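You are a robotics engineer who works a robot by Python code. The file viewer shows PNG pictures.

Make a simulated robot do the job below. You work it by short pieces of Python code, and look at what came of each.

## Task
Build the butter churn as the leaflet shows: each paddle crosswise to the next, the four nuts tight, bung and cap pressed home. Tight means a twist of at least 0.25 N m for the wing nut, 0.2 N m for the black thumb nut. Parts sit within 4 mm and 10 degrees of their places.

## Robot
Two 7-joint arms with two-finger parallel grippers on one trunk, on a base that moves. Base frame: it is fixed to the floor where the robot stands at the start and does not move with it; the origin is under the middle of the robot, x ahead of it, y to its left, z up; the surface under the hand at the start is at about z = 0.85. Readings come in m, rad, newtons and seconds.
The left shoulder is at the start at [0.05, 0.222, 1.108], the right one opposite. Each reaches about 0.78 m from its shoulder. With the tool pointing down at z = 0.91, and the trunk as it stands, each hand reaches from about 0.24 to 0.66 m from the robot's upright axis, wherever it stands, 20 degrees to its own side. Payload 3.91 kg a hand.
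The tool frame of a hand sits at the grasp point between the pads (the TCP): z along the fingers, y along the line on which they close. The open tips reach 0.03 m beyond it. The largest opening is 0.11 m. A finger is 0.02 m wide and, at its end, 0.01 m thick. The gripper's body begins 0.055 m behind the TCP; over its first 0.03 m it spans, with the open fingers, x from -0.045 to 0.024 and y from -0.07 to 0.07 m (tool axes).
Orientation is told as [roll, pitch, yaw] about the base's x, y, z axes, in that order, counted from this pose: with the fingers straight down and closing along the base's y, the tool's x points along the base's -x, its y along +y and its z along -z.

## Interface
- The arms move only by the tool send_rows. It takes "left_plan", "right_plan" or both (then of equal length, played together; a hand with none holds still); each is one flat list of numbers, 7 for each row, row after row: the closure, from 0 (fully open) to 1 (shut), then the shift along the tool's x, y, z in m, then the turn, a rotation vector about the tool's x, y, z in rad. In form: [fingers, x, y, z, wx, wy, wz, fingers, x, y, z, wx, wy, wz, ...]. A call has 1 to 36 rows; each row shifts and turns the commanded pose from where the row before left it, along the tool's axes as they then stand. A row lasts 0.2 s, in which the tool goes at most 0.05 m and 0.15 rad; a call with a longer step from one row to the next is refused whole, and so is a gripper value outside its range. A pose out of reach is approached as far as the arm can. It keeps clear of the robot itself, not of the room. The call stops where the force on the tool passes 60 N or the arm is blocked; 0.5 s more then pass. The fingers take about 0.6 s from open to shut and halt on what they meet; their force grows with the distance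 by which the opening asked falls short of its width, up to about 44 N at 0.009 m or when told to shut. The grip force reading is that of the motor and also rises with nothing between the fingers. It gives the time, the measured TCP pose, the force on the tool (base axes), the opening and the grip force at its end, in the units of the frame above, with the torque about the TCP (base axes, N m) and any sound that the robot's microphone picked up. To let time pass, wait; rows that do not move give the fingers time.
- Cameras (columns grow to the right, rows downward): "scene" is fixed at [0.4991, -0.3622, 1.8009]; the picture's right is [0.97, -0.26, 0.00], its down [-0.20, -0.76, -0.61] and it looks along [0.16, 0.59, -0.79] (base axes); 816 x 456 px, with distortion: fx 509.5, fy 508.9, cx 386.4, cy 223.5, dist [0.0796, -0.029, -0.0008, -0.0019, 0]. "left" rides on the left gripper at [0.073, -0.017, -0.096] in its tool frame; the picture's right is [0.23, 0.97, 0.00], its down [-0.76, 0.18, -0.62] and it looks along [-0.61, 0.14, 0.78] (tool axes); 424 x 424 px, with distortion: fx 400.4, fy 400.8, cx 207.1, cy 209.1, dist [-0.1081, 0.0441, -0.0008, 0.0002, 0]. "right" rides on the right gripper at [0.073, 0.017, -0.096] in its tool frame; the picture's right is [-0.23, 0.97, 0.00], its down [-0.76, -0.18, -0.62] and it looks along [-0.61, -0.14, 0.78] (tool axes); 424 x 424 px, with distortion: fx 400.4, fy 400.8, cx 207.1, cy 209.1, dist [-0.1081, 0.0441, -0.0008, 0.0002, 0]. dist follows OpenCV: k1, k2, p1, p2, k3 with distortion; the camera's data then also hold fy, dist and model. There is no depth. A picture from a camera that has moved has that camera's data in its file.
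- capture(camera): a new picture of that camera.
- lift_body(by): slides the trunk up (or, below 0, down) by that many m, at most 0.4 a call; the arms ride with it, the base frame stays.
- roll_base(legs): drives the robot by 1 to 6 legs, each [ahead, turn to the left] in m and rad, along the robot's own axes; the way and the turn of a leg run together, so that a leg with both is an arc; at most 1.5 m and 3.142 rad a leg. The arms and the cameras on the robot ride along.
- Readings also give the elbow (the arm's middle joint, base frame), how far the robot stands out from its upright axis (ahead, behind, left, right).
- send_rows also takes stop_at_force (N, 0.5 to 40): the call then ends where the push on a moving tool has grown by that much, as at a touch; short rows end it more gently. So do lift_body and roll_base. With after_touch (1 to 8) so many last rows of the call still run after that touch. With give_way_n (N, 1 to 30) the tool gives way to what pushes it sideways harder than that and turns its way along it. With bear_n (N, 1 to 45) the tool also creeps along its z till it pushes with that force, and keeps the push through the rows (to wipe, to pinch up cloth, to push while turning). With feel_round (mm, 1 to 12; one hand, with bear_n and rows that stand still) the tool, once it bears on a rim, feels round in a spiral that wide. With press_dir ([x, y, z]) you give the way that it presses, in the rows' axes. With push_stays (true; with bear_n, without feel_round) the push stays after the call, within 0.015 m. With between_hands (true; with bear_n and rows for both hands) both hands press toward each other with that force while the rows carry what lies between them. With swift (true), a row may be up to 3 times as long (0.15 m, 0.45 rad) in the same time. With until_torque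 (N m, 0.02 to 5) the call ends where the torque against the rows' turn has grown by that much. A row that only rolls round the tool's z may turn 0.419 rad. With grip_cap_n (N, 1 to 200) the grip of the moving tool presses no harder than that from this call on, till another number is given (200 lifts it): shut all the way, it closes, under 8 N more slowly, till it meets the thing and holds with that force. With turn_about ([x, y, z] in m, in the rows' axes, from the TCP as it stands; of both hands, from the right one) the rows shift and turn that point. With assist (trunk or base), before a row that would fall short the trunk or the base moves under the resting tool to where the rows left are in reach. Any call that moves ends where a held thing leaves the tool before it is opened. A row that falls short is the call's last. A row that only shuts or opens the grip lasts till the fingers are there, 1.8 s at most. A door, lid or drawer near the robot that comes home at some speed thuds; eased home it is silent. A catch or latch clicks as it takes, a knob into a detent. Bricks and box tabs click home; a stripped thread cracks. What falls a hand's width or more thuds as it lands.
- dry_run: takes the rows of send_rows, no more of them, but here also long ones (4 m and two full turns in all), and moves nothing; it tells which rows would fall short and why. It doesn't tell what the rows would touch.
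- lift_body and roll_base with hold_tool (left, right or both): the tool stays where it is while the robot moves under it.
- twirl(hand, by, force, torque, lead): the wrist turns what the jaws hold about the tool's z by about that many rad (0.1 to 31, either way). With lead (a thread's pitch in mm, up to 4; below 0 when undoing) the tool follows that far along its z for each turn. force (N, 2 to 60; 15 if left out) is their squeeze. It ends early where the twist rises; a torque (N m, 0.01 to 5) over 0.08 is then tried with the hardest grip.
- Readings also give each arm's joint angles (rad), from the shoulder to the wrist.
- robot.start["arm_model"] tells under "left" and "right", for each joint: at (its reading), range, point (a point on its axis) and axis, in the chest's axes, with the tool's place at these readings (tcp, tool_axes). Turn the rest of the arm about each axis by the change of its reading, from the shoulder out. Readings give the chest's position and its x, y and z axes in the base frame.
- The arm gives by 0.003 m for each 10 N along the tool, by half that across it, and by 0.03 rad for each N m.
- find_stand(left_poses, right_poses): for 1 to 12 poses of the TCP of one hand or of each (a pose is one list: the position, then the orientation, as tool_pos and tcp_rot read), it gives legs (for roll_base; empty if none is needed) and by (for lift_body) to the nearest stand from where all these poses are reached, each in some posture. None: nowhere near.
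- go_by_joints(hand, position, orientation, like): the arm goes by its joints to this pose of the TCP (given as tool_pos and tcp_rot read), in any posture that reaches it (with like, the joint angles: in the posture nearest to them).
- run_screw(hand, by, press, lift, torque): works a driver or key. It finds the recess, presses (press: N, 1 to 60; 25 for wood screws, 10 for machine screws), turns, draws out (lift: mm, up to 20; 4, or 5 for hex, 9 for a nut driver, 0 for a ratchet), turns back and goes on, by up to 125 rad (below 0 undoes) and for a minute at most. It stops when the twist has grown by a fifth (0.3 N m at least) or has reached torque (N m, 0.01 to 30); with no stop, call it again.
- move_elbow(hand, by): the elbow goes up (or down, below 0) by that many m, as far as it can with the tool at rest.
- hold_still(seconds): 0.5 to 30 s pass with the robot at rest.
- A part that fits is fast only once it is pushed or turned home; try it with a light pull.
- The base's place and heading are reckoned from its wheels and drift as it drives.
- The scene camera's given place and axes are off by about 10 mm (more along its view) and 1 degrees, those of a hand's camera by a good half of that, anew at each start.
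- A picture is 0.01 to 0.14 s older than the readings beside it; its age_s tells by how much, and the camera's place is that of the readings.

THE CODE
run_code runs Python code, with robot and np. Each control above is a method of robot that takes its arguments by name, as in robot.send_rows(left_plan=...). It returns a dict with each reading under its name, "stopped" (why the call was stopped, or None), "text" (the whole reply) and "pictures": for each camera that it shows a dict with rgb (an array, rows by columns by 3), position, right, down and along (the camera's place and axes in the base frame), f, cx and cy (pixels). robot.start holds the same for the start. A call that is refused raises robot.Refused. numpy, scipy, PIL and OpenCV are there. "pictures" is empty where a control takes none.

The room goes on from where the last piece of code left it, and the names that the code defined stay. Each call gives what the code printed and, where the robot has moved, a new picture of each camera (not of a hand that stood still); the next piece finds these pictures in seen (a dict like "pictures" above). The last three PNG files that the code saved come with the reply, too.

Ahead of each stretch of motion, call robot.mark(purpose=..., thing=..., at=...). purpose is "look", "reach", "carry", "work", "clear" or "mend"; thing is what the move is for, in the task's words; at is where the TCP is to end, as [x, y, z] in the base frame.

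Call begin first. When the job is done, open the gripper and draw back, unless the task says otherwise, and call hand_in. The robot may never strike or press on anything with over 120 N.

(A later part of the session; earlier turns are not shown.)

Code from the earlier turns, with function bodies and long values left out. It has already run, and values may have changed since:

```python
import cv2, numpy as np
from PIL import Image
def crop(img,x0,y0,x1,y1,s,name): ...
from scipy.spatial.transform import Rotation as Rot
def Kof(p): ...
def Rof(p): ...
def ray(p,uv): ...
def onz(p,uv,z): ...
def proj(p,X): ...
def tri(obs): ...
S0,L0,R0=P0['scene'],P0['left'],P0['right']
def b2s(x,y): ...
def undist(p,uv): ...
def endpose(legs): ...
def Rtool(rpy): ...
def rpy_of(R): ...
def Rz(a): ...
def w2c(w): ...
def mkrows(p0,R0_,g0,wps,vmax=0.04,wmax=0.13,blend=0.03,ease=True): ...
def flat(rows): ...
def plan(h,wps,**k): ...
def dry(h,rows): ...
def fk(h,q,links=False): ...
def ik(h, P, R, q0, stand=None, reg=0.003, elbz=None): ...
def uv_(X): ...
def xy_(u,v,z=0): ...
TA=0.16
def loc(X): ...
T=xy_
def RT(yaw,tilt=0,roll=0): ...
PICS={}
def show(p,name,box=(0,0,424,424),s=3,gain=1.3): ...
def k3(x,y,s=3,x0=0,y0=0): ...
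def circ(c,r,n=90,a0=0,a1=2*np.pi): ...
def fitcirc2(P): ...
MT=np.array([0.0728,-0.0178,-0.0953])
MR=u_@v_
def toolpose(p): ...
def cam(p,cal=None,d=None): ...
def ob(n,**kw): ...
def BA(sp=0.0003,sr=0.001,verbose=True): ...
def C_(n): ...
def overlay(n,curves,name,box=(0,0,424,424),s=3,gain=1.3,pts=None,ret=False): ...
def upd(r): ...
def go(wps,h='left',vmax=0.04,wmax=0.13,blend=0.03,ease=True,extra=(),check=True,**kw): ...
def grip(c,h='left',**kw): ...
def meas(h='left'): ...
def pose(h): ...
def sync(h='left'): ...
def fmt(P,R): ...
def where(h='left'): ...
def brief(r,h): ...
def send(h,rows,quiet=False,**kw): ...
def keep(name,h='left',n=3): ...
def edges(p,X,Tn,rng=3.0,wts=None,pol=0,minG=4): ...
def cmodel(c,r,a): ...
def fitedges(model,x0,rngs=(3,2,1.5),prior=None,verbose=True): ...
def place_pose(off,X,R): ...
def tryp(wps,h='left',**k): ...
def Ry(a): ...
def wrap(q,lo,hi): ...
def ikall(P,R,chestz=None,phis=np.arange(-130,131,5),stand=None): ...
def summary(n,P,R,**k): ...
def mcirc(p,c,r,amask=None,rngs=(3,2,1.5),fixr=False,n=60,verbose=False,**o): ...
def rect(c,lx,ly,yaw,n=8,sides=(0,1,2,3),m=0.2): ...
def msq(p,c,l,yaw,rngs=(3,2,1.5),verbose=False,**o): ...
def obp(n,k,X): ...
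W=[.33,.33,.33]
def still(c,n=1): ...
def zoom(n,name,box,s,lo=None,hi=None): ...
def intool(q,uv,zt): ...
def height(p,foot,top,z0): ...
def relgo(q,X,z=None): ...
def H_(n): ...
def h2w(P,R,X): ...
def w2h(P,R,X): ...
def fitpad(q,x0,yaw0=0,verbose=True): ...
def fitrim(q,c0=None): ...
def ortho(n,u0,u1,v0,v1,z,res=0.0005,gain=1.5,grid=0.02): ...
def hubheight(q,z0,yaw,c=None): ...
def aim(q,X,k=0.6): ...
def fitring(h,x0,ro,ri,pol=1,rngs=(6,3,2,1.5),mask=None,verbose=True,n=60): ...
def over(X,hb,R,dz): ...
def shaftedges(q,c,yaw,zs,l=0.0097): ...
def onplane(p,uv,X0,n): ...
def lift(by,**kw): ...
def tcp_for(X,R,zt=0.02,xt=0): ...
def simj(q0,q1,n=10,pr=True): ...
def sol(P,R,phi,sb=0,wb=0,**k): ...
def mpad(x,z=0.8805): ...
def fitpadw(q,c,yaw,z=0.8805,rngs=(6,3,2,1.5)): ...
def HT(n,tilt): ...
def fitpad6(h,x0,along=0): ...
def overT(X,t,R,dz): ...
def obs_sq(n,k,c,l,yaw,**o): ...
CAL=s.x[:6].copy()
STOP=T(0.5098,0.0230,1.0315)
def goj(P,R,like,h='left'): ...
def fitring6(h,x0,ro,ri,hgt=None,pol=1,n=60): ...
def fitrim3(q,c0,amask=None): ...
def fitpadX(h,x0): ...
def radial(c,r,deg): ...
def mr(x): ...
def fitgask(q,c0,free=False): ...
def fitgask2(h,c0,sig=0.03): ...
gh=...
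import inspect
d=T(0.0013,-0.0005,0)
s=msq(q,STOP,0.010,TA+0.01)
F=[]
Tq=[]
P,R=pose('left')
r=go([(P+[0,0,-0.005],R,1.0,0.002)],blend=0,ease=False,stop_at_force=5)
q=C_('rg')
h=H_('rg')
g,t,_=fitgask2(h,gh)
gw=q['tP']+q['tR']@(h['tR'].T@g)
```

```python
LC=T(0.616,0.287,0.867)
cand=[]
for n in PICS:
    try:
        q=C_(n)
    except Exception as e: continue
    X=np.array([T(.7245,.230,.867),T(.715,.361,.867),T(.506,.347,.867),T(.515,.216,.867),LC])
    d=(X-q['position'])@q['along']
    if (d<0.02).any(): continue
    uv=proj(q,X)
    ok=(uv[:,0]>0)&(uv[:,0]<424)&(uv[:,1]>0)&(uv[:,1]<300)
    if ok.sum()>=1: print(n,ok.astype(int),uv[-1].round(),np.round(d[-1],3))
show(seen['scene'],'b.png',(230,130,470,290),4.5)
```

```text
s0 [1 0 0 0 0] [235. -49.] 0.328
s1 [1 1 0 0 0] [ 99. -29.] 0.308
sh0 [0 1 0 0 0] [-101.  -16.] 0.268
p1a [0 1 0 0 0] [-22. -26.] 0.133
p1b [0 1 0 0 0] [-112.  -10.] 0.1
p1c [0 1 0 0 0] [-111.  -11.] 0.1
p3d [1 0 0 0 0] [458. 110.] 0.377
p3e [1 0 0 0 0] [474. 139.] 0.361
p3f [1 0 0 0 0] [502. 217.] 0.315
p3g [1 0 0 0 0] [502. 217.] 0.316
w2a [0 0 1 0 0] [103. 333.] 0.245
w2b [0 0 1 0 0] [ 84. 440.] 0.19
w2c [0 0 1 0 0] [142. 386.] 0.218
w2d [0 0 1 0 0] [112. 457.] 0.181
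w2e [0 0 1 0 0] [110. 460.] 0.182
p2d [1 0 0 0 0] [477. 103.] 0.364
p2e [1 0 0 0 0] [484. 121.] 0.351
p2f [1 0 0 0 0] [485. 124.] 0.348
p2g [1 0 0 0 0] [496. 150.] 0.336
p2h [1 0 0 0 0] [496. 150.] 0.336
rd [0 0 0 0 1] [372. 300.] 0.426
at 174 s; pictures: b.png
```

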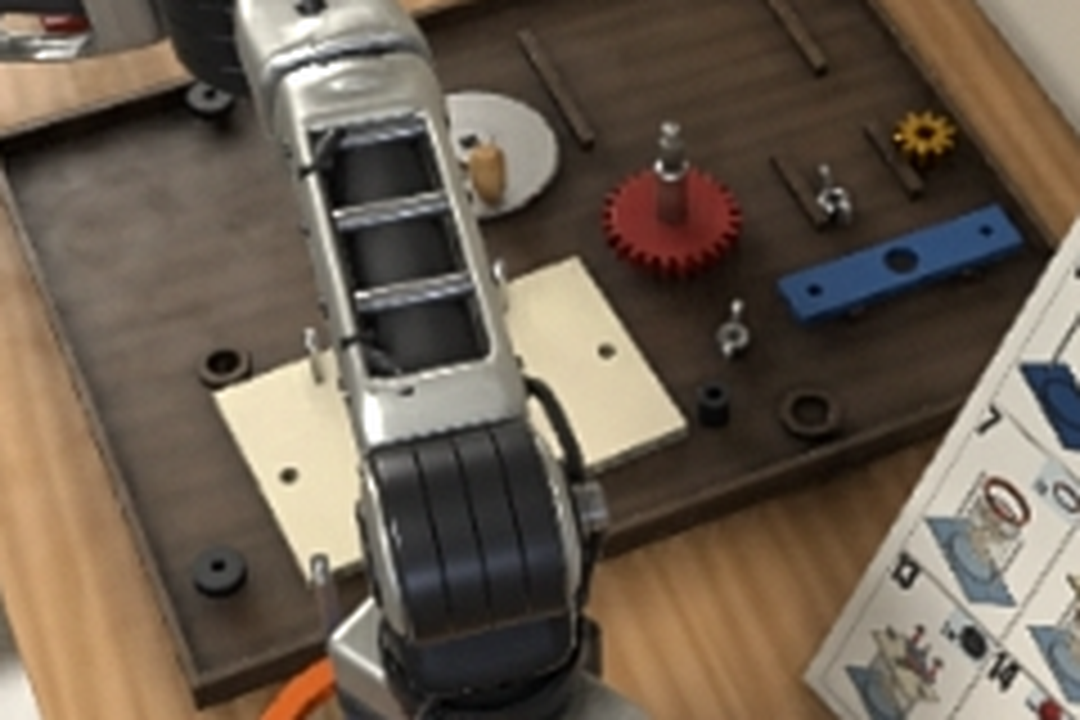

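```python
print([ (k,type(globals()[k])) for k in ['S0','S1','S2','L0','L1','R0','R1']])
show(S0,'a.png',(260,160,410,275),7,1.0)
ims=[np.array(Image.fromarray(np.clip(PICS[n]['rgb'].astype(float)*1.1,0,255).astype(np.uint8)).resize((636,636),Image.BICUBIC)) for n in ['s0','s1','w2a','rd']]
Image.fromarray(np.vstack([np.hstack(ims[:2]),np.hstack(ims[2:])])).save('b.png')
import os;print(sorted(os.listdir('.')))
```

```text
[('S0', <class 'dict'>), ('S1', <class 'dict'>), ('S2', <class 'dict'>), ('L0', <class 'dict'>), ('L1', <class 'dict'>), ('R0', <class 'dict'>), ('R1', <class 'dict'>)]
['.link', '.mark', '.new', '.shown', 'a.png', 'b.png', 'c.png', 'now.json', 'pics', 'printed.txt']
at 174 s; pictures: a.png, b.png
```

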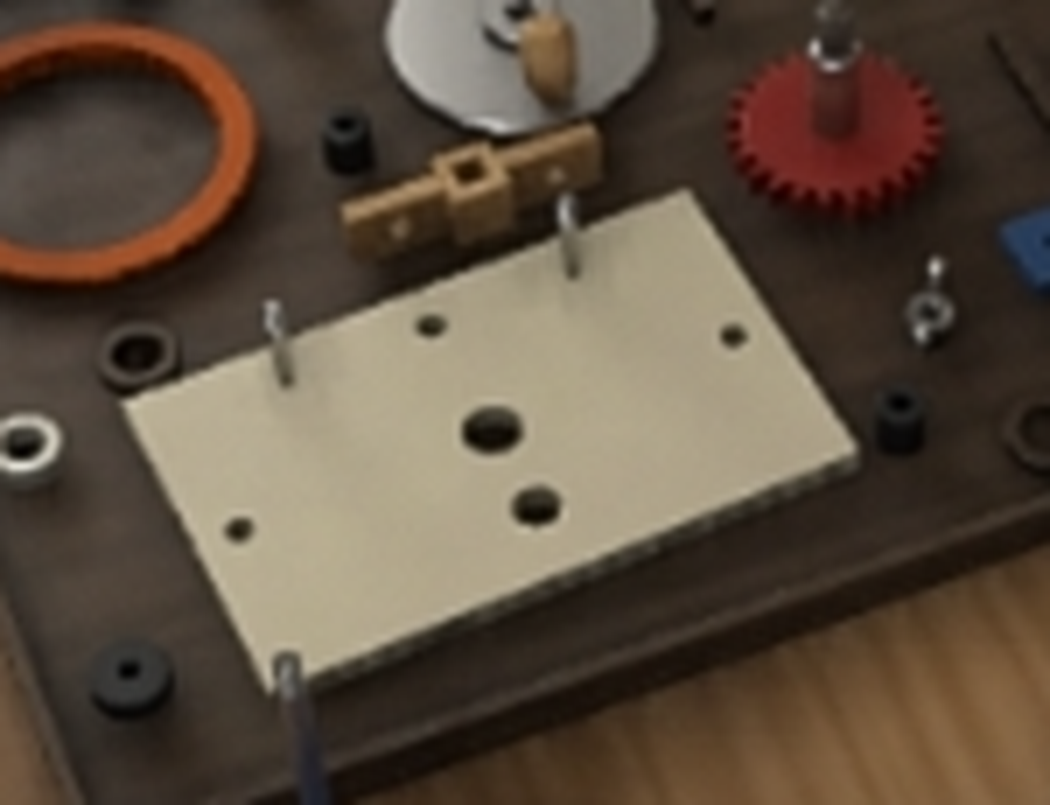

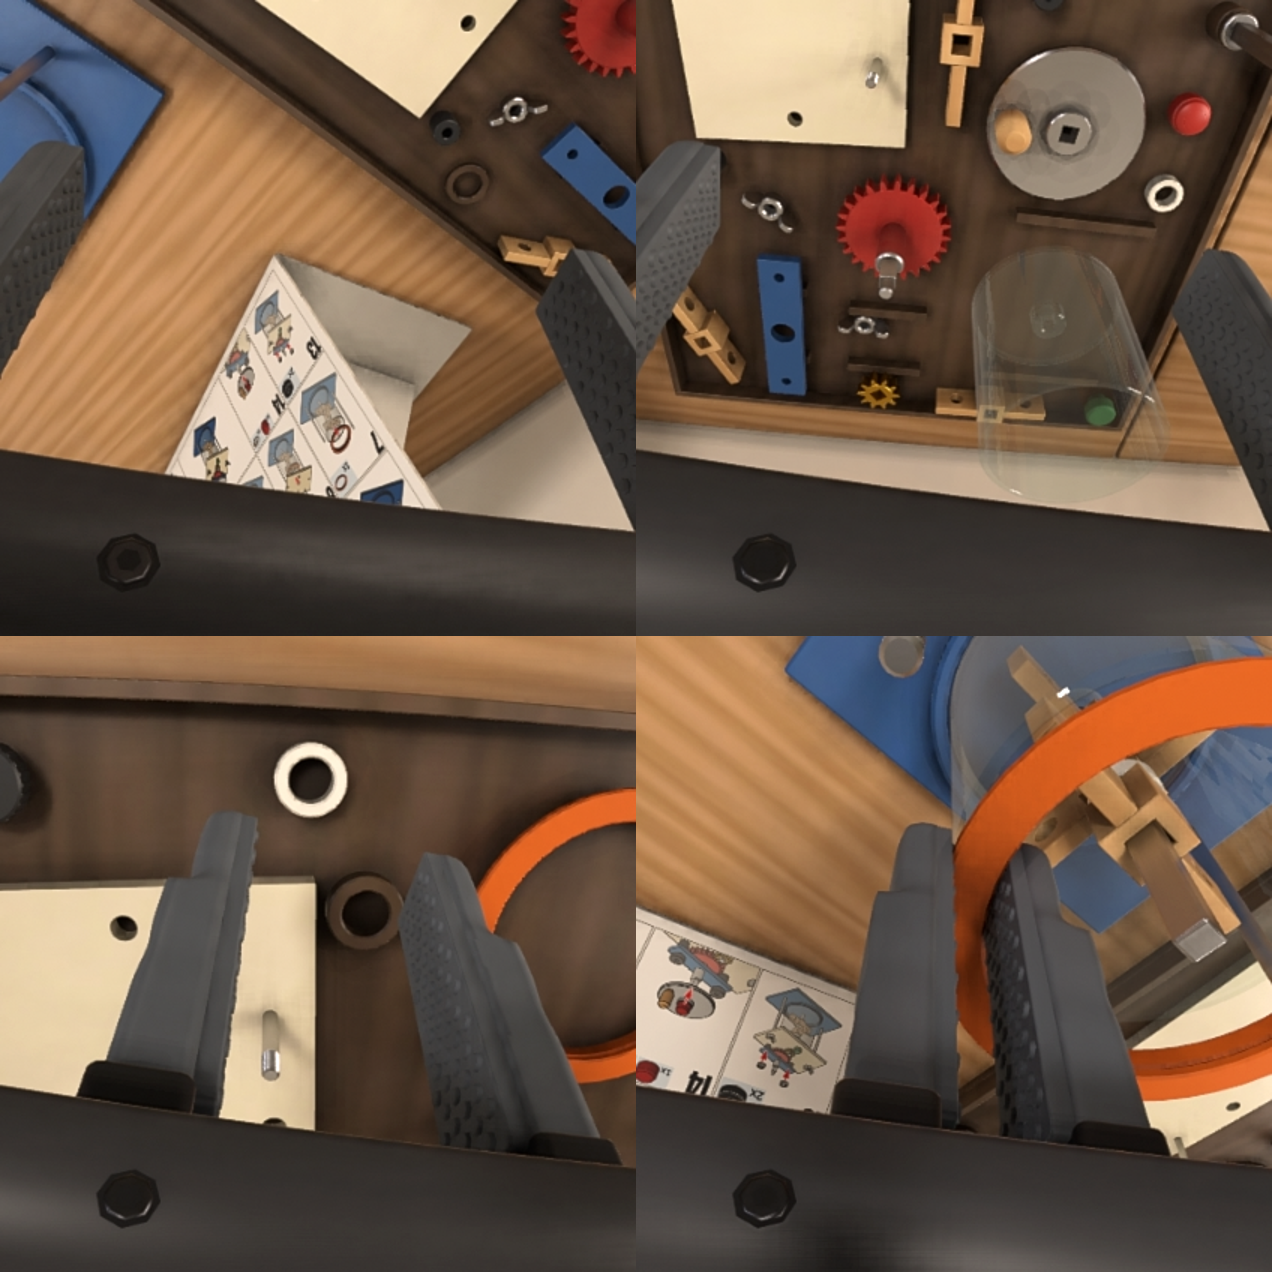

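```python
def camat(P,R):
    q=dict(PICS['rg']);Rc=R@Rot.from_rotvec(CAL[3:]).as_matrix()@MR
    q['position']=P+R@(MT+CAL[:3]);q['right'],q['down'],q['along']=Rc.T;q['tP'],q['tR']=P,R;return q
zl=1.012
for nm,sv in (('A',-0.0525),('B',0.0525)):
  for psi in (20,0,-20,-40,-60,-90,-120,-150,-180):
    for tl in (0,-15):
        R=RT(psi,tl);S_=T(0.5095+0.05,0.0226+sv,zl+0.014);P=tcp_for(S_,R,0.02)
        q=camat(P,R)
        X=np.array([T(0.5095,0.0226+np.sign(sv)*0.089,zl),T(0.5095,0.0226,zl),T(0.5095,0.0226-np.sign(sv)*0.089,zl),T(0.5595,0.0226,zl)])
        print(nm,psi,tl,[tuple(int(a) for a in x) for x in proj(q,X)])
```

```text
A 20 0 [(211, -52), (430, 118), (557, 225), (329, 214)]
A 20 -15 [(206, -35), (415, 121), (552, 232), (329, 228)]
A 0 0 [(134, -30), (427, 47), (653, 110), (356, 179)]
A 0 -15 [(138, -17), (402, 51), (608, 110), (352, 187)]
A -20 0 [(76, 15), (391, -24), (782, -92), (371, 135)]
A -20 -15 [(82, 25), (363, -12), (637, -50), (362, 140)]
A -40 0 [(45, 74), (319, -80), (1037, -603), (367, 87)]
A -40 -15 [(49, 83), (297, -58), (621, -260), (353, 90)]
A -60 0 [(42, 133), (222, -100), (1371, -2103), (342, 39)]
A -60 -15 [(40, 145), (215, -75), (518, -512), (327, 45)]
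A -90 0 [(73, 206), (84, -52), (-147, -3742), (266, -8)]
A -90 -15 [(66, 227), (94, -36), (121, -710), (255, 2)]
A -120 0 [(131, 252), (14, 51), (-596, -881), (168, -4)]
A -120 -15 [(125, 281), (21, 59), (-212, -399), (168, 6)]
A -150 0 [(200, 271), (17, 154), (-297, -46), (94, 48)]
A -150 -15 [(199, 303), (13, 168), (-256, -25), (98, 56)]
A -180 0 [(273, 264), (66, 230), (-154, 191), (68, 121)]
A -180 -15 [(275, 290), (57, 256), (-177, 216), (68, 131)]
B 20 0 [(399, 93), (158, -91), (-581, -821), (80, 72)]
B 20 -15 [(383, 96), (160, -68), (-217, -383), (83, 80)]
B 0 0 [(380, 33), (74, -44), (-357, -177), (68, 121)]
B 0 -15 [(359, 39), (85, -29), (-262, -122), (68, 131)]
B -20 0 [(333, -18), (24, 24), (-239, 65), (76, 167)]
B -20 -15 [(313, -6), (32, 33), (-235, 77), (72, 181)]
B -40 0 [(261, -48), (8, 97), (-149, 197), (98, 205)]
B -40 -15 [(250, -32), (10, 107), (-173, 223), (93, 225)]
B -60 0 [(180, -47), (21, 162), (-61, 280), (131, 233)]
B -60 -15 [(179, -31), (15, 178), (-90, 326), (126, 257)]
B -90 0 [(81, 9), (72, 235), (71, 350), (190, 255)]
B -90 -15 [(87, 19), (63, 263), (53, 414), (188, 283)]
B -120 0 [(41, 98), (145, 276), (204, 372), (253, 253)]
B -120 -15 [(42, 107), (140, 311), (204, 439), (255, 278)]
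B -150 0 [(56, 179), (226, 287), (337, 356), (312, 228)]
B -150 -15 [(50, 196), (227, 322), (350, 407), (313, 245)]
B -180 0 [(105, 236), (306, 269), (471, 294), (356, 179)]
B -180 -15 [(98, 263), (311, 295), (482, 319), (352, 187)]
at 174 s; pictures: none, as the robot has not moved
```

```python
print([ (j['range']) for j in robot.start['arm_model']['left']['joints']] if 'joints' in robot.start['arm_model']['left'] else robot.start['arm_model']['left'].keys())
P,R=pose('left')
for psi in (68,58,48):
    Rp=RT(psi,0);Pp=T(.663,.340,0.90)
    wps=[(P+[0,0,0.05],R,w2c(0.03)),(T(.62,.17,1.08),RT((30+psi)/2,0),w2c(0.04)),(Pp+[0,0,0.06],Rp,w2c(0.04)),(Pp,Rp,w2c(0.04))]
    tryp(wps);summary('pick%d'%psi,Pp,Rp)
summary('place',T(.5595,-.03,1.046),RT(-25,0))
summary('pickB',T(.558,.334,0.90),RT(98,0))
summary('pickB2',T(.558,.334,0.90),RT(-25,0))
```

```text
dict_keys(['at', 'range', 'point', 'axis', 'slides', 'tcp', 'tool_axes'])
15 every row is in reach
pick68   | flip phi 10..130 best 50 m=0.65 q=[0.2, 1.9, -0.8, 1.9, 1.8, -0.9, 2.3] ez=1.28 | norm phi -130..130 best -65 m=0.52 q=[1.7, 0.1, 2.0, 1.9, -1.6, -1.1, 0.4] ez=1.23
15 every row is in reach
pick58   | flip phi 10..130 best 50 m=0.65 q=[0.2, 1.9, -0.8, 1.9, 1.8, -0.9, 2.2] ez=1.28 | norm phi -130..130 best -65 m=0.52 q=[1.7, 0.1, 2.0, 1.9, -1.6, -1.1, 0.2] ez=1.23
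15 every row is in reach
pick48   | flip phi 10..130 best 50 m=0.65 q=[0.2, 1.9, -0.8, 1.9, 1.8, -0.9, 2.0] ez=1.28 | norm phi -130..130 best -65 m=0.52 q=[1.7, 0.1, 2.0, 1.9, -1.6, -1.1, 0.0] ez=1.23
place    | flip none | norm phi -50..125 best 70 m=0.55 q=[1.9, 0.6, -2.0, 1.2, 1.9, -1.5, 1.2] ez=1.26
pickB    | flip phi 5..125 best 30 m=0.07 q=[-0.2, 2.2, -0.7, 2.3, 1.6, -0.5, -2.9] ez=1.34 | norm phi -125..125 best -65 m=0.25 q=[1.8, -0.1, 2.1, 2.3, -1.4, -1.0, 0.7] ez=1.24
pickB2   | flip phi 5..125 best 20 m=0.25 q=[-0.4, 2.3, -0.6, 2.3, 1.7, -0.3, 1.2] ez=1.36 | norm phi -125..125 best -65 m=0.25 q=[1.8, -0.1, 2.1, 2.3, -1.4, -1.0, -1.5] ez=1.24
at 174 s; pictures: scene
```

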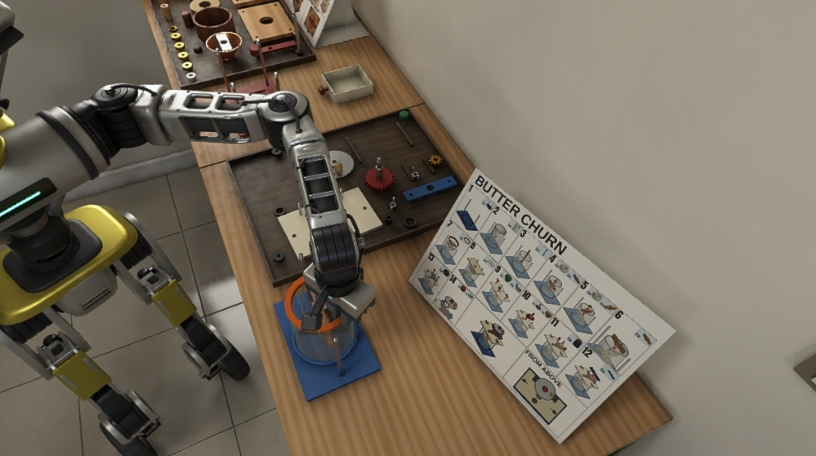

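```python
P,R=pose('left')
robot.mark(purpose='clear',thing='orange ring',at=list(P+[0,0,0.05]))
r=send('left',still(w2c(0.028),1))
robot.mark(purpose='reach',thing='lid',at=list(T(.663,.340,0.90)))
r=go([(P+[0,0,0.055],R,w2c(0.028)),(T(.575,.10,1.085),RT(42,0),w2c(0.09)),(T(.605,.215,1.04),RT(56,0),w2c(0.10))])
keep('la');show(PICS['la'],'a.png',s=2.5,gain=1.0)
```

```text
t=174.2 left F [0.  0.2 0.5] T [-0.03  0.02  0.01] w 0.0281 gf 0.2 elb [0.56 0.26 1.21] q [1.669, 0.658, -1.653, 1.255, 1.651, -1.58, 2.229] chest z 1.1897 stopped: None
t=176.6 left F [-1.3 -0.4 -0.3] T [ 0.    0.01 -0.03] w 0.1026 gf 0.0 elb [0.58 0.5  1.19] q [1.763, 1.508, -1.63, 1.946, 1.632, -1.682, 2.534] chest z 1.1876 stopped: None
   cmd  [0.605 0.215 1.04 ] roll 0.00 tilt -0.00 yaw 56.00
   read [0.6056 0.2161 1.0391] roll -0.06 tilt -0.34 yaw 56.04
   cam  [0.6052 0.216  1.039 ] roll -0.06 tilt -0.33 yaw 55.99
at 177 s; pictures: scene, left, a.png
```

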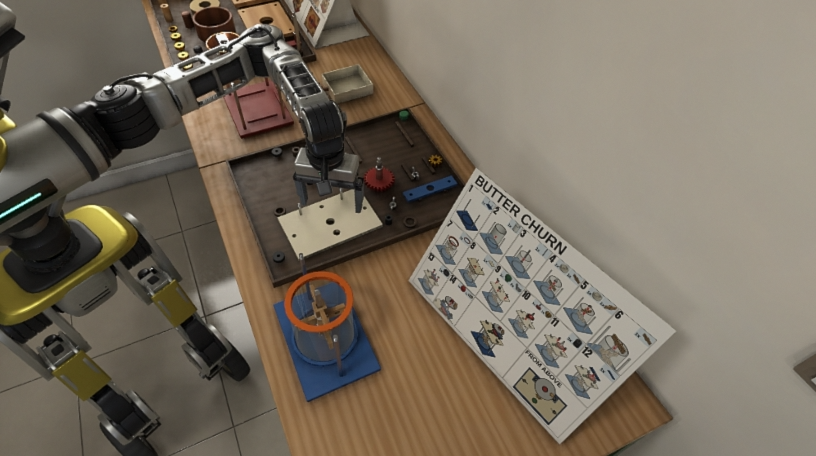

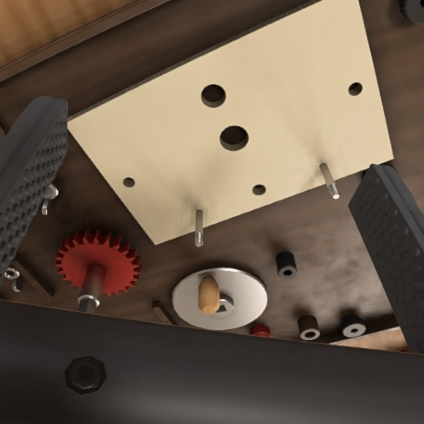

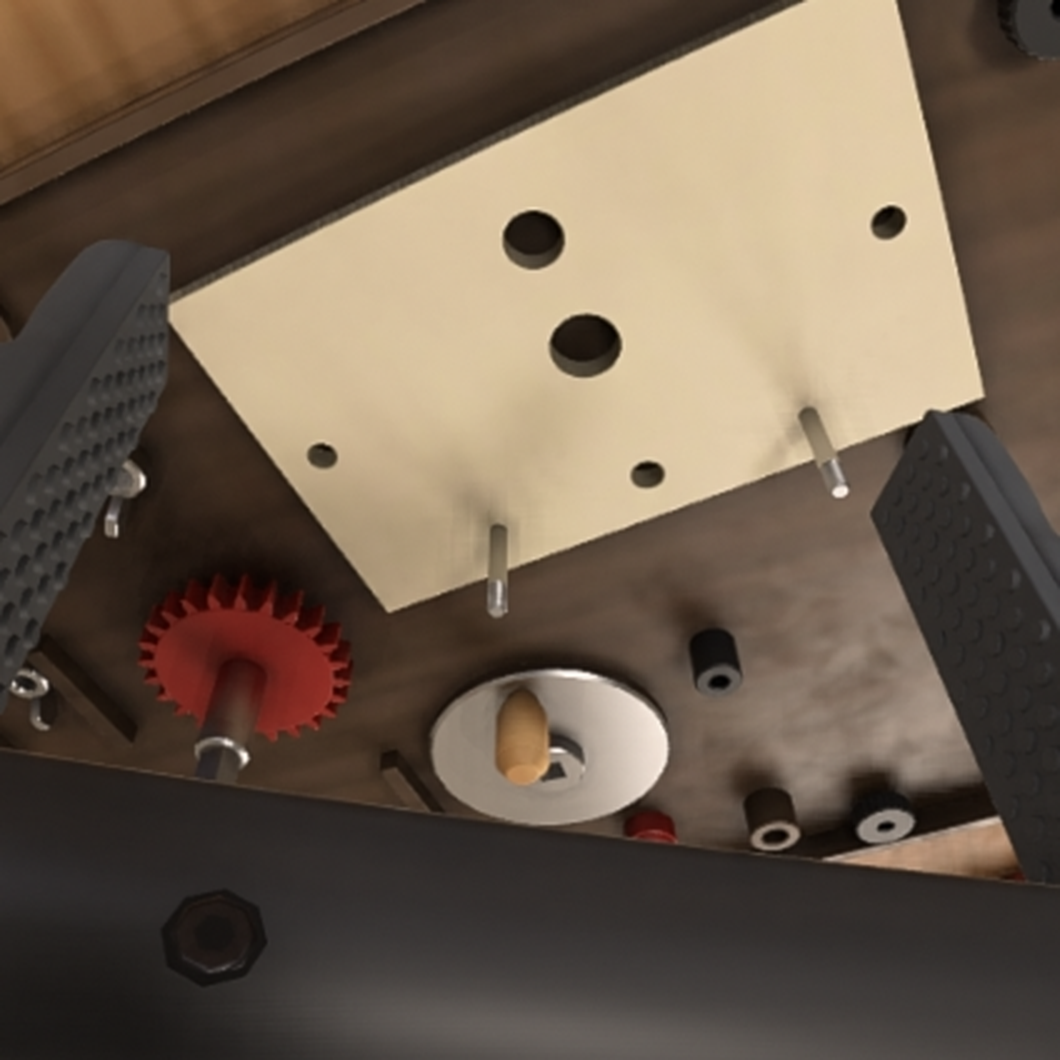

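```python
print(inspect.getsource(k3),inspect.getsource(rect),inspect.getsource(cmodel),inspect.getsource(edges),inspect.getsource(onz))
q=C_('la');zt=0.8665
HO={}
for nm,(x,y),rr in [('rodA',(322,455),.0046),('rodB',(888,221),.0046),('ctr',(586,345),.01),('bung',(534,239),.008),('gear',(647,473),.005)]:
    c=onz(q,k3(x,y,2.5,0,0),zt)
    c,r_,pts=mcirc(q,c,rr,pol=1,rngs=(3,2,1.5));HO[nm]=c;print(nm,uv_(c),round(r_,5))
LC=HO['ctr'];d=HO['rodA']-HO['rodB'];ly=np.arctan2(d[1],d[0]);print('yaw',np.degrees(ly-TA),np.linalg.norm(d))
toL=lambda X:(Rz(ly).T@(np.array(X)-LC))
for k in HO: print(k,toL(HO[k]))
for nm,(x,y) in [('c1',(387,612)),('c2',(985,397)),('c3',(166,303)),('sA',(498,529)),('sB',(807,413))]:
    print(nm,toL(onz(q,k3(x,y,2.5,0,0),zt)),uv_(onz(q,k3(x,y,2.5,0,0),zt)))
def seg(a,b,n=40,m=0.04):
    a,b=np.array(a,float),np.array(b,float);t=np.linspace(m,1-m,n)[:,None];return a+(b-a)*t,np.tile((b-a)/np.linalg.norm(b-a),(n,1))
def lidedges(x):
    a0,a1,b0,b1,yw=x;Rm=Rz(ly+yw*30);cs=[LC+Rm@[a1,b0,0],LC+Rm@[a1,b1,0],LC+Rm@[a0,b1,0],LC+Rm@[a0,b0,0]]
    return [(q,*seg(cs[i],cs[(i+1)%4]),dict(minG=8)) for i in range(4)]
x,pts=fitedges(lidedges,[-.104,.104,-.063,.068,0],rngs=(5,3,2));print(x[:4],np.degrees(x[4]*30))
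overlay('la',[m[1] for m in lidedges(x)],'a.png',(40,0,424,270),3,1.0,pts=pts)
```

```text
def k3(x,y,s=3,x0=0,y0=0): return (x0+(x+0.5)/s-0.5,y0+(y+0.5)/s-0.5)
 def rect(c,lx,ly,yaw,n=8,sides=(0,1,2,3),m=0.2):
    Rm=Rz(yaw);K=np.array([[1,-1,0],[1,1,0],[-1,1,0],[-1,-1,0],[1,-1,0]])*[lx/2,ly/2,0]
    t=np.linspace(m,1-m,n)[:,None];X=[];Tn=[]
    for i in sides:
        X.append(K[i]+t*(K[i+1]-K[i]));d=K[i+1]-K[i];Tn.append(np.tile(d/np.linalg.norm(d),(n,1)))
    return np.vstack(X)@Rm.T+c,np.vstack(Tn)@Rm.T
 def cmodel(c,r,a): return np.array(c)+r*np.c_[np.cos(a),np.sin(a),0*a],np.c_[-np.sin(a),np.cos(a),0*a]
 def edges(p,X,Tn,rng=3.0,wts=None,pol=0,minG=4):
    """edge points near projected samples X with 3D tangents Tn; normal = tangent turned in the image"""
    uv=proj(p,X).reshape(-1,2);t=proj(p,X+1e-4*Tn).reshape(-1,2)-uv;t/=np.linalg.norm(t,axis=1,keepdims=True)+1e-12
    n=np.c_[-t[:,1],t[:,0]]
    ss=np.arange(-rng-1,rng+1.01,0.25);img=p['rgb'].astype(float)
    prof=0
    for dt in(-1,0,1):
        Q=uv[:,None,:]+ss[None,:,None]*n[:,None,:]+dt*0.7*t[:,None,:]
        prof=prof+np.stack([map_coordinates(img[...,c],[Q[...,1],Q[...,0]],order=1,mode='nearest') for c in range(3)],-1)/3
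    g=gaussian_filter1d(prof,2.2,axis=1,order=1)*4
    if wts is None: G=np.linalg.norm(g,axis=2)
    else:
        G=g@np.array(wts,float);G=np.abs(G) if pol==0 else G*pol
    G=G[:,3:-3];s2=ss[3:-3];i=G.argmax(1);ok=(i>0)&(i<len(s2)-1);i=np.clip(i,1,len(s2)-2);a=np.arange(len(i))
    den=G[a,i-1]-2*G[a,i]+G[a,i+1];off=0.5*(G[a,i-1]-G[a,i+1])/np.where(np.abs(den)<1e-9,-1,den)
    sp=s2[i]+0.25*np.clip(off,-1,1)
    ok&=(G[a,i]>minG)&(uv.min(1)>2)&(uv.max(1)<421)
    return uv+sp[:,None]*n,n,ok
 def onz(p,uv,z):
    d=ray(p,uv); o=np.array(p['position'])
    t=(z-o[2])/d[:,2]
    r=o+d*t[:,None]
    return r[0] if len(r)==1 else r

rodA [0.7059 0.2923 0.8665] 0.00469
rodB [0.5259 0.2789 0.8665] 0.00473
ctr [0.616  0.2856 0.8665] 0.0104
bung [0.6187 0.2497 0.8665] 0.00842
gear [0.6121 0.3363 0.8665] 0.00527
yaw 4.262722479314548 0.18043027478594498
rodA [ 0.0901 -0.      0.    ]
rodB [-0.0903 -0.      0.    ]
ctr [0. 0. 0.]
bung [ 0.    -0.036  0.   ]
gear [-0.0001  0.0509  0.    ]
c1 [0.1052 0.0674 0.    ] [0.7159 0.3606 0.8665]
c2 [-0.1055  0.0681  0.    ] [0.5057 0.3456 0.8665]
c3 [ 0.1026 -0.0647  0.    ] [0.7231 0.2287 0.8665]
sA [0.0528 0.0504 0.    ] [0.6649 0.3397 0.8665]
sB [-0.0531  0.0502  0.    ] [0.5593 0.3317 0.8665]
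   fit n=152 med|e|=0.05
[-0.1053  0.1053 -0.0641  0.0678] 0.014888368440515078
at 177 s; pictures: a.png
```

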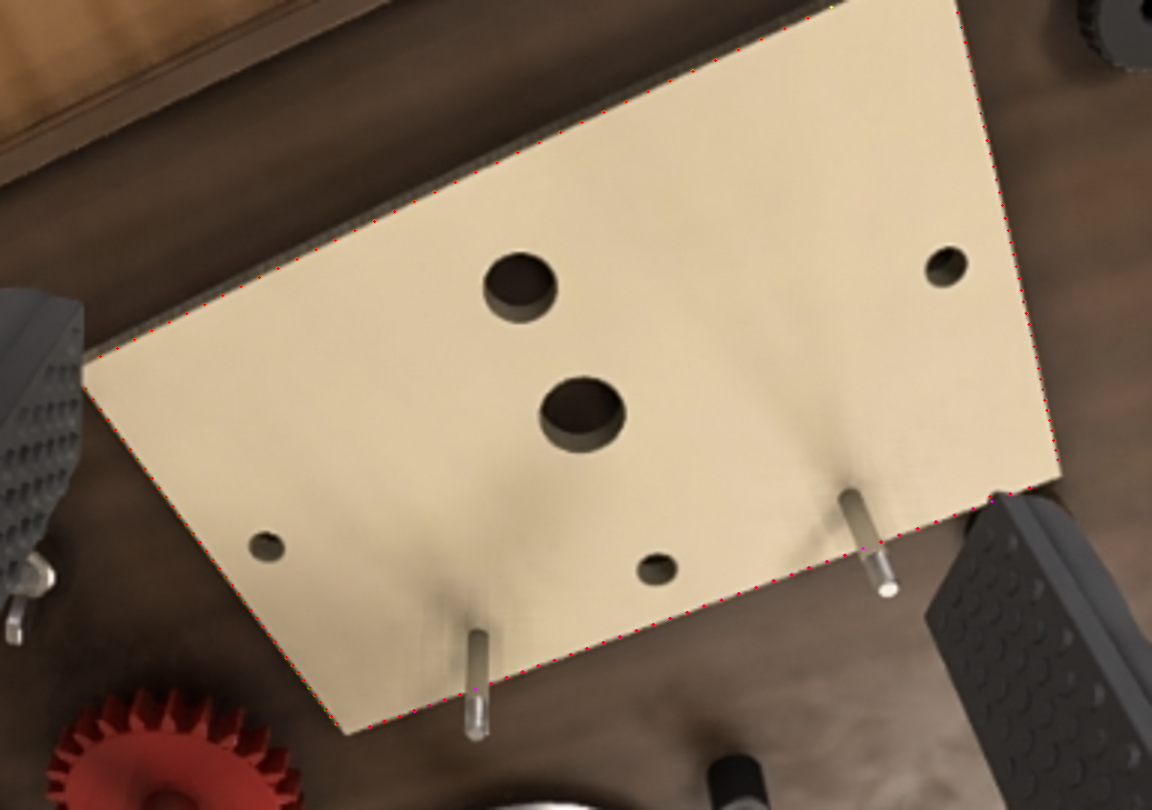

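```python
LID=dict(c=LC.copy(),yaw=ly)
SA=LC+Rz(ly)@[0.053,0.051,0]
for z in np.arange(0.90,0.92,0.002): print(round(z,3),(proj(q,[SA[0],SA[1],z])+0.5)*2.5,end='; ')
Rp=RT(68,0);Pp=np.array([SA[0],SA[1],0.901])
robot.mark(purpose='reach',thing='lid',at=list(Pp))
r=go([(Pp+[0,0,0.055],Rp,w2c(0.04)),(Pp,Rp,w2c(0.035),0.02)])
keep('lb');show(PICS['lb'],'a.png',s=2.5,gain=1.0)
```

```text
0.9 [497.1363 599.1385]; 0.902 [497.0356 603.5688]; 0.904 [496.934  608.0438]; 0.906 [496.8315 612.564 ]; 0.908 [496.728  617.1302]; 0.91 [496.6236 621.7429]; 0.912 [496.5182 626.4027]; 0.914 [496.4118 631.1105]; 0.916 [496.3045 635.8668]; 0.918 [496.1961 640.6723]; 0.92 [496.0867 645.5277]; t=178.5 left F [-0.5 -0.7  1.9] T [ 0.02  0.05 -0.04] w 0.0355 gf 0.1 elb [0.54 0.58 1.18] q [1.557, 1.817, -1.895, 1.852, 1.484, -1.239, 2.351] chest z 1.1875 stopped: None
   cmd  [0.6651 0.3404 0.901 ] roll 0.00 tilt -0.00 yaw 68.00
   read [0.6633 0.3413 0.8981] roll 0.00 tilt -0.46 yaw 68.01
   cam  [0.6634 0.3407 0.899 ] roll 0.04 tilt -0.39 yaw 68.09
at 179 s; pictures: scene, left, a.png
```

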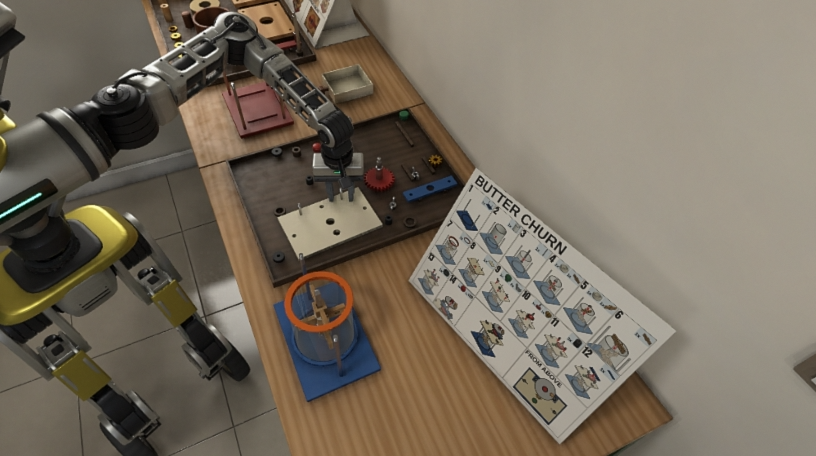

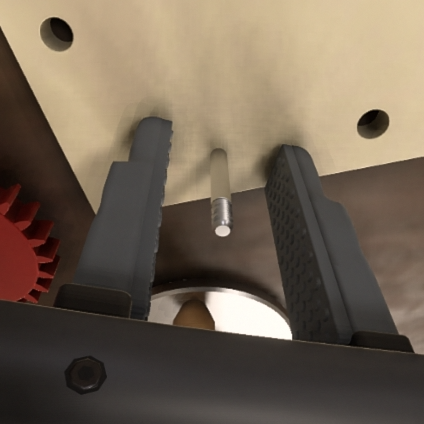

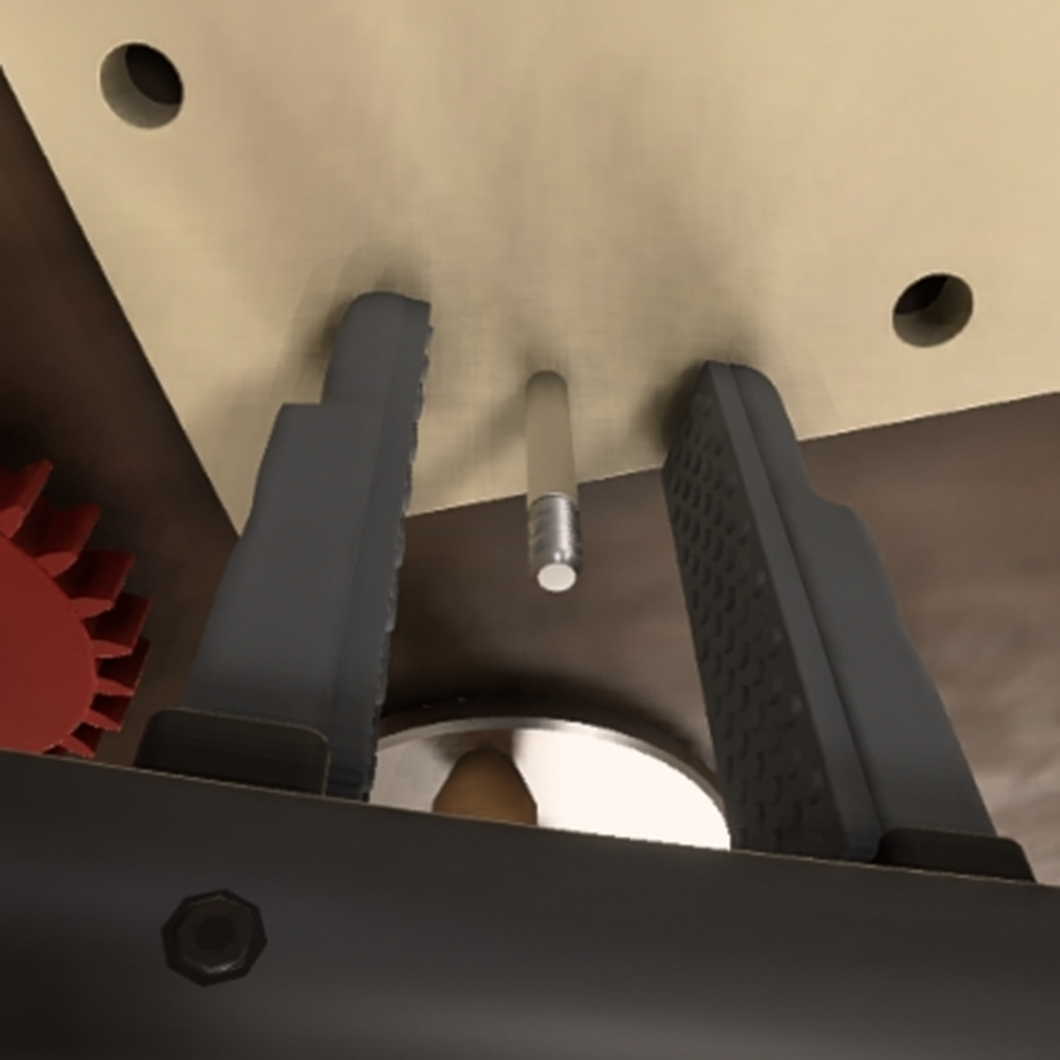

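```python
A40=np.linspace(0,2*np.pi,40,endpoint=False)
def fmask(uv,w=0.006):
    x,y=uv[:,0],uv[:,1];e=(w-0.006)*1500
    return (y>3)&(y<290+0.12*x)&(x>3)&(x<420)&~((y>112)&(x>168-e-0.27*(y-112))&(x<275+e+0.42*(y-130)))
def lidfeat(y):
    Rm=Rot.from_rotvec([y[3]*10,y[4]*10,0]).as_matrix()@Rz(y[5]*10)
    return Rm
def fitlid(h,c0,yaw0,w=0.006,sig=0.02,rngs=(6,3,2),tilt0=(0,0)):
    # pose of stud A's foot, lid axes
    o=np.array([0.053,0.051,0])
    Fs=[cmodel([0.09,0,0],0.0047,A40),cmodel([0,0.051,0],0.0053,A40),cmodel([0,0,0],0.0104,A40),seg([0.105,-0.064,0],[0.105,0.068,0],60),seg([0.105,0.068,0],[-0.105,0.068,0],90)]
    y0=np.r_[c0,np.array(tilt0)/10,yaw0/10];K=[]
    for X,Tn in Fs:
        Xw=(X-o)@lidfeat(y0).T+y0[:3];K.append(fmask(proj(h,Xw),w)&(((Xw-h['position'])@h['along'])>0.05))
    def m(y):
        Rm=lidfeat(y);return [(h,(X[k]-o)@Rm.T+y[:3],Tn[k]@Rm.T,dict(wts=W,pol=(1 if i<3 else 0),minG=5)) for i,((X,Tn),k) in enumerate(zip(Fs,K)) if k.sum()>2]
    y,pts=fitedges(m,y0,rngs=rngs,prior=lambda y:(y[3:5]*10-np.array(tilt0))/sig*0.3)
    return y[:3],lidfeat(y),np.degrees(y[3:]*10),pts
h=H_('lb');q=C_('lb')
c0=h['tR']@q['tR'].T@(SA-q['tP']);print(c0)
cl,Rl,al,pts=fitlid(h,c0,ly-TA-np.radians(68),w=0.036);print(cl,al)
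top=onz(h,k3(556,577,2.5),cl[2]+0.04);print('top if .04',top, onz(h,k3(556,577,2.5),cl[2]+0.038))
if abs(cl[1])<0.003 and abs(cl[0])<0.004:
    P,R=pose('left')
    robot.mark(purpose='reach',thing='lid',at=list(P))
    r=send('left',[[w2c(0.012),0,cl[1]*0.7,0,0,0,0],[1.0,0,0,0,0,0,0]])
    keep('lc');h=H_('lc');cl1,Rl1,al1,pts=fitlid(h,[cl[0],0,cl[2]],np.radians(al[2]));print(cl1,al1)
    overlay(h,[],'a.png',s=2.5,gain=1.0,pts=pts)
```

```text
[ 0.0006 -0.0016 -0.0325]
   fit n=128 med|e|=0.19
[ 0.0005 -0.0006 -0.0319] [ -0.5576  -0.1925 -63.8648]
top if .04 [-0.0002 -0.0008  0.0081] [ 0.0015 -0.0003  0.0061]
t=179.5 left F [ 1.3 -0.5 -0.2] T [ 0.01  0.02 -0.02] w 0.0051 gf 43.3 elb [0.54 0.58 1.18] q [1.557, 1.815, -1.894, 1.847, 1.485, -1.241, 2.347] chest z 1.1874 stopped: None
   fit n=142 med|e|=0.17
[ 0.0004  0.0002 -0.0308] [ -0.6873   0.1437 -63.9751]
at 180 s; pictures: scene, left, a.png
```

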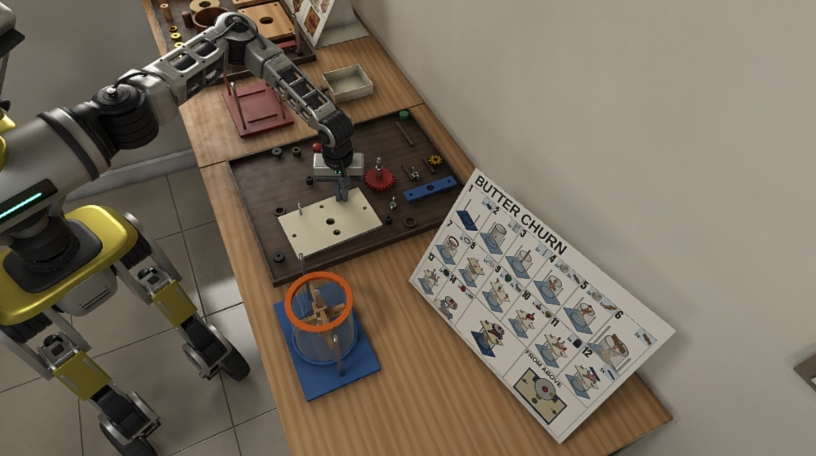

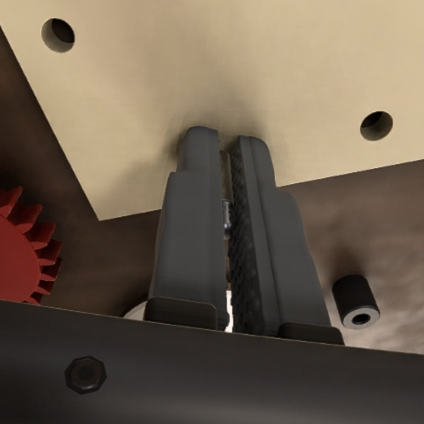

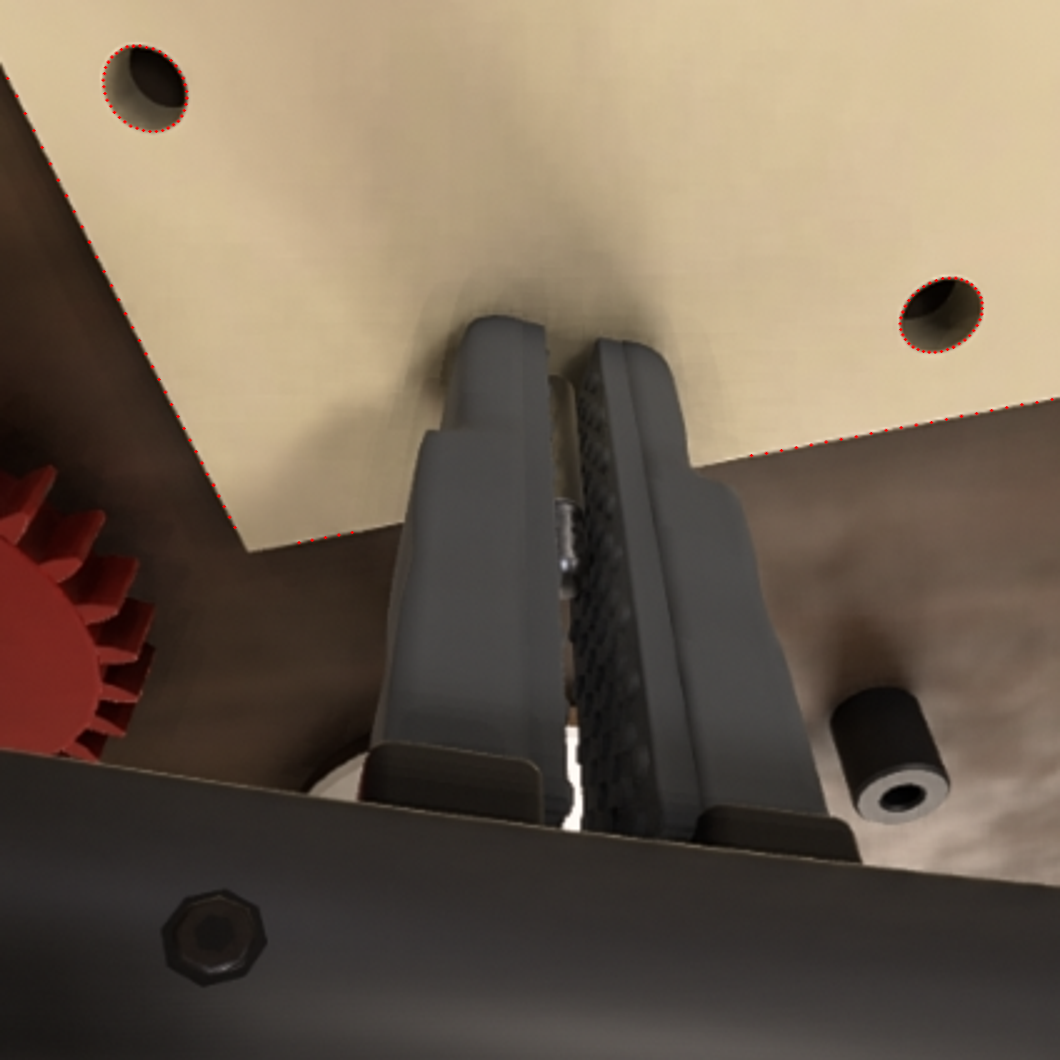

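```python
P,R=pose('left')
robot.mark(purpose='carry',thing='lid',at=list(T(0.5605,-0.0295,1.045)))
r=go([(P+[0,0,0.012],R,1.0,0.008),(P+[0,0,0.07],R,1.0,0.025)],blend=0)
keep('ld');h=H_('ld');cl2,Rl2,al2,pts=fitlid(h,cl1,np.radians(al1[2]),rngs=(9,5,3,2));print(cl2,al2)
overlay(h,[],'a.png',s=2.5,gain=1.0,pts=pts)
```

```text
t=180.9 left F [-0.3  0.4 -3.8] T [ 0.16 -0.15  0.02] w 0.0051 gf 44.0 elb [0.53 0.59 1.18] q [1.676, 1.871, -1.758, 1.901, 1.513, -1.496, 2.339] chest z 1.1897 stopped: None
   cmd  [0.6655 0.3402 0.971 ] roll 0.00 tilt -0.00 yaw 68.00
   read [0.6664 0.3403 0.9673] roll -0.06 tilt -0.17 yaw 67.95
   cam  [0.6647 0.342  0.967 ] roll -0.09 tilt -0.01 yaw 68.09
   fit n=141 med|e|=0.17
[ 0.0004  0.0002 -0.0307] [ -0.7946   0.1675 -63.8719]
at 181 s; pictures: scene, left, a.png
```

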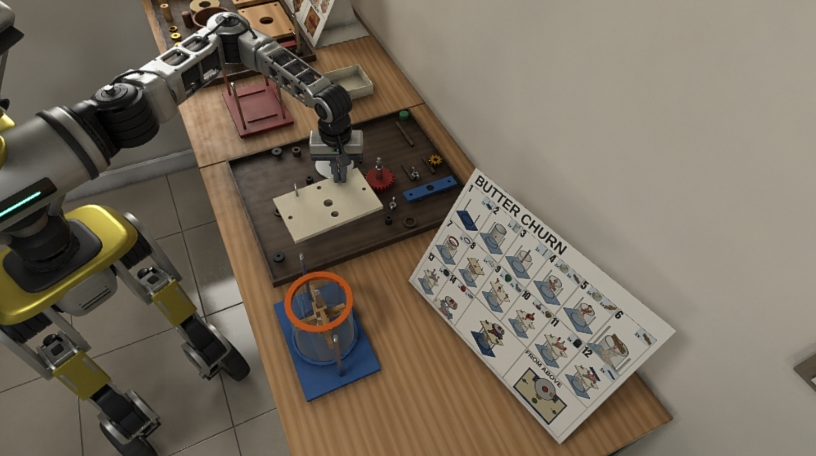

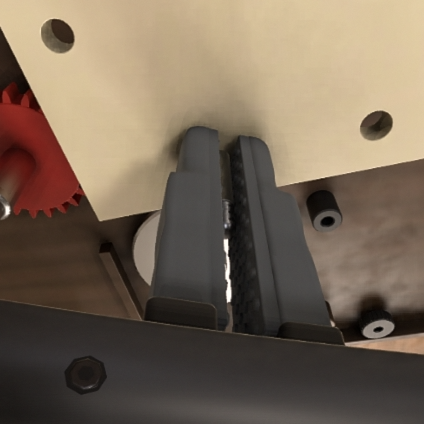

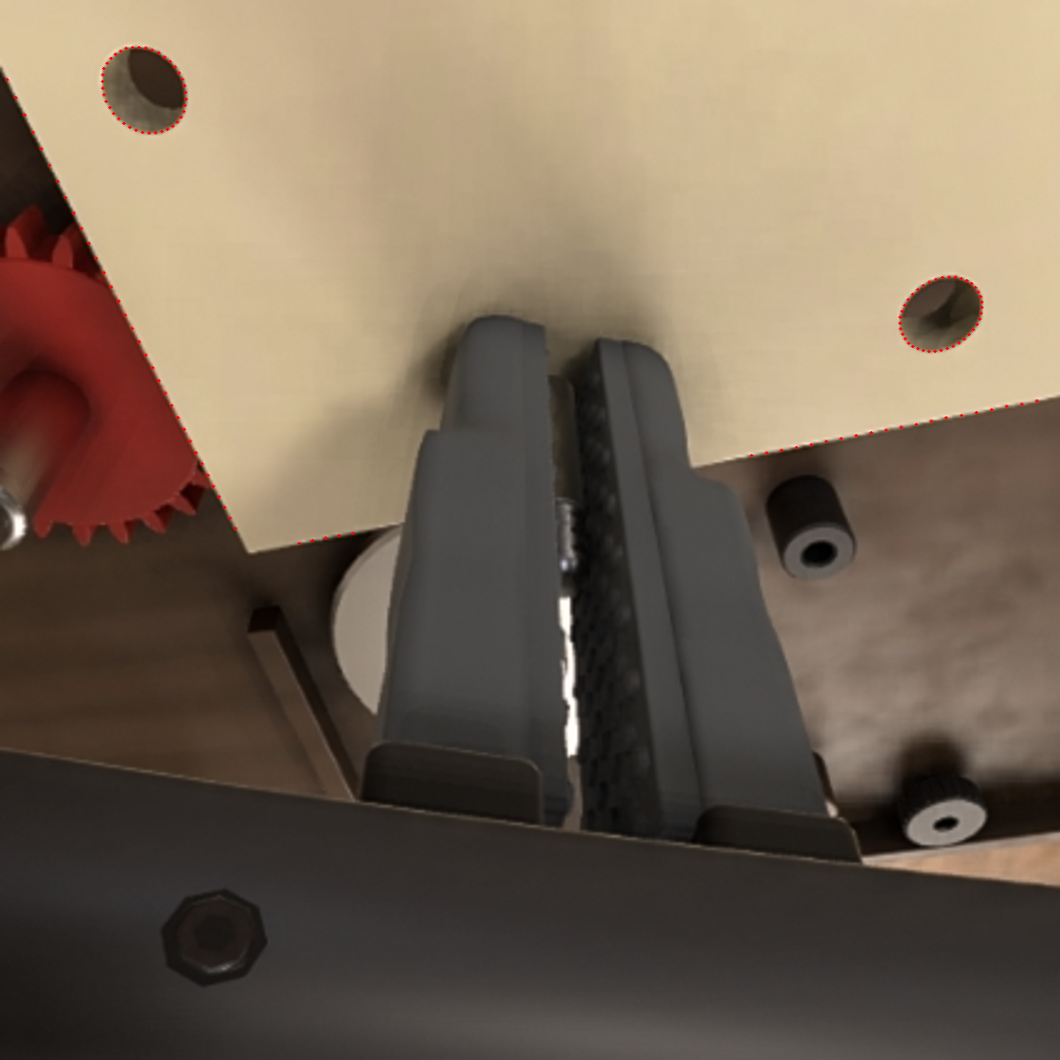

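```python
RF=T(.511,-.0674,1.027);RN=T(.508,.1126,1.027)
for n in PICS:
    q=C_(n)
    for nm,X in (('far',RF),('near',RN)):
        d=(X-q['position'])@q['along']
        if d<0.03: continue
        uv=proj(q,X)
        if 8<uv[0]<416 and 8<uv[1]<295: print(n,nm,uv.round(),round(d,3),end=' | ')
print()
ims=[]
for n in ['rd','re','rf','rg']:
    q=C_(n);uv=proj(q,RF).round().astype(int);x0,y0=max(uv[0]-40,0),max(uv[1]-40,0)
    ims.append(overlay(n,[cmodel(RF,0.004,A40)[0]],'a.png',(x0,y0,x0+80,y0+80),6,1.0,ret=True))
Image.fromarray(np.vstack([np.hstack(ims[:2]),np.hstack(ims[2:])])).save('a.png')
```

```text
b0 far [142. 288.] 0.37 | b0 near [170. 110.] 0.261 | sh3 far [164. 192.] 0.3 | p1d far [165. 249.] 0.229 | p1e far [177. 288.] 0.206 | w1d far [145. 237.] 0.226 | w1e far [135. 286.] 0.198 | p3d near [403. 107.] 0.176 | rd far [176.  17.] 0.103 | re far [162.  39.] 0.089 | rf far [176.  39.] 0.088 | rg far [176.  45.] 0.082 |
at 181 s; pictures: a.png
```

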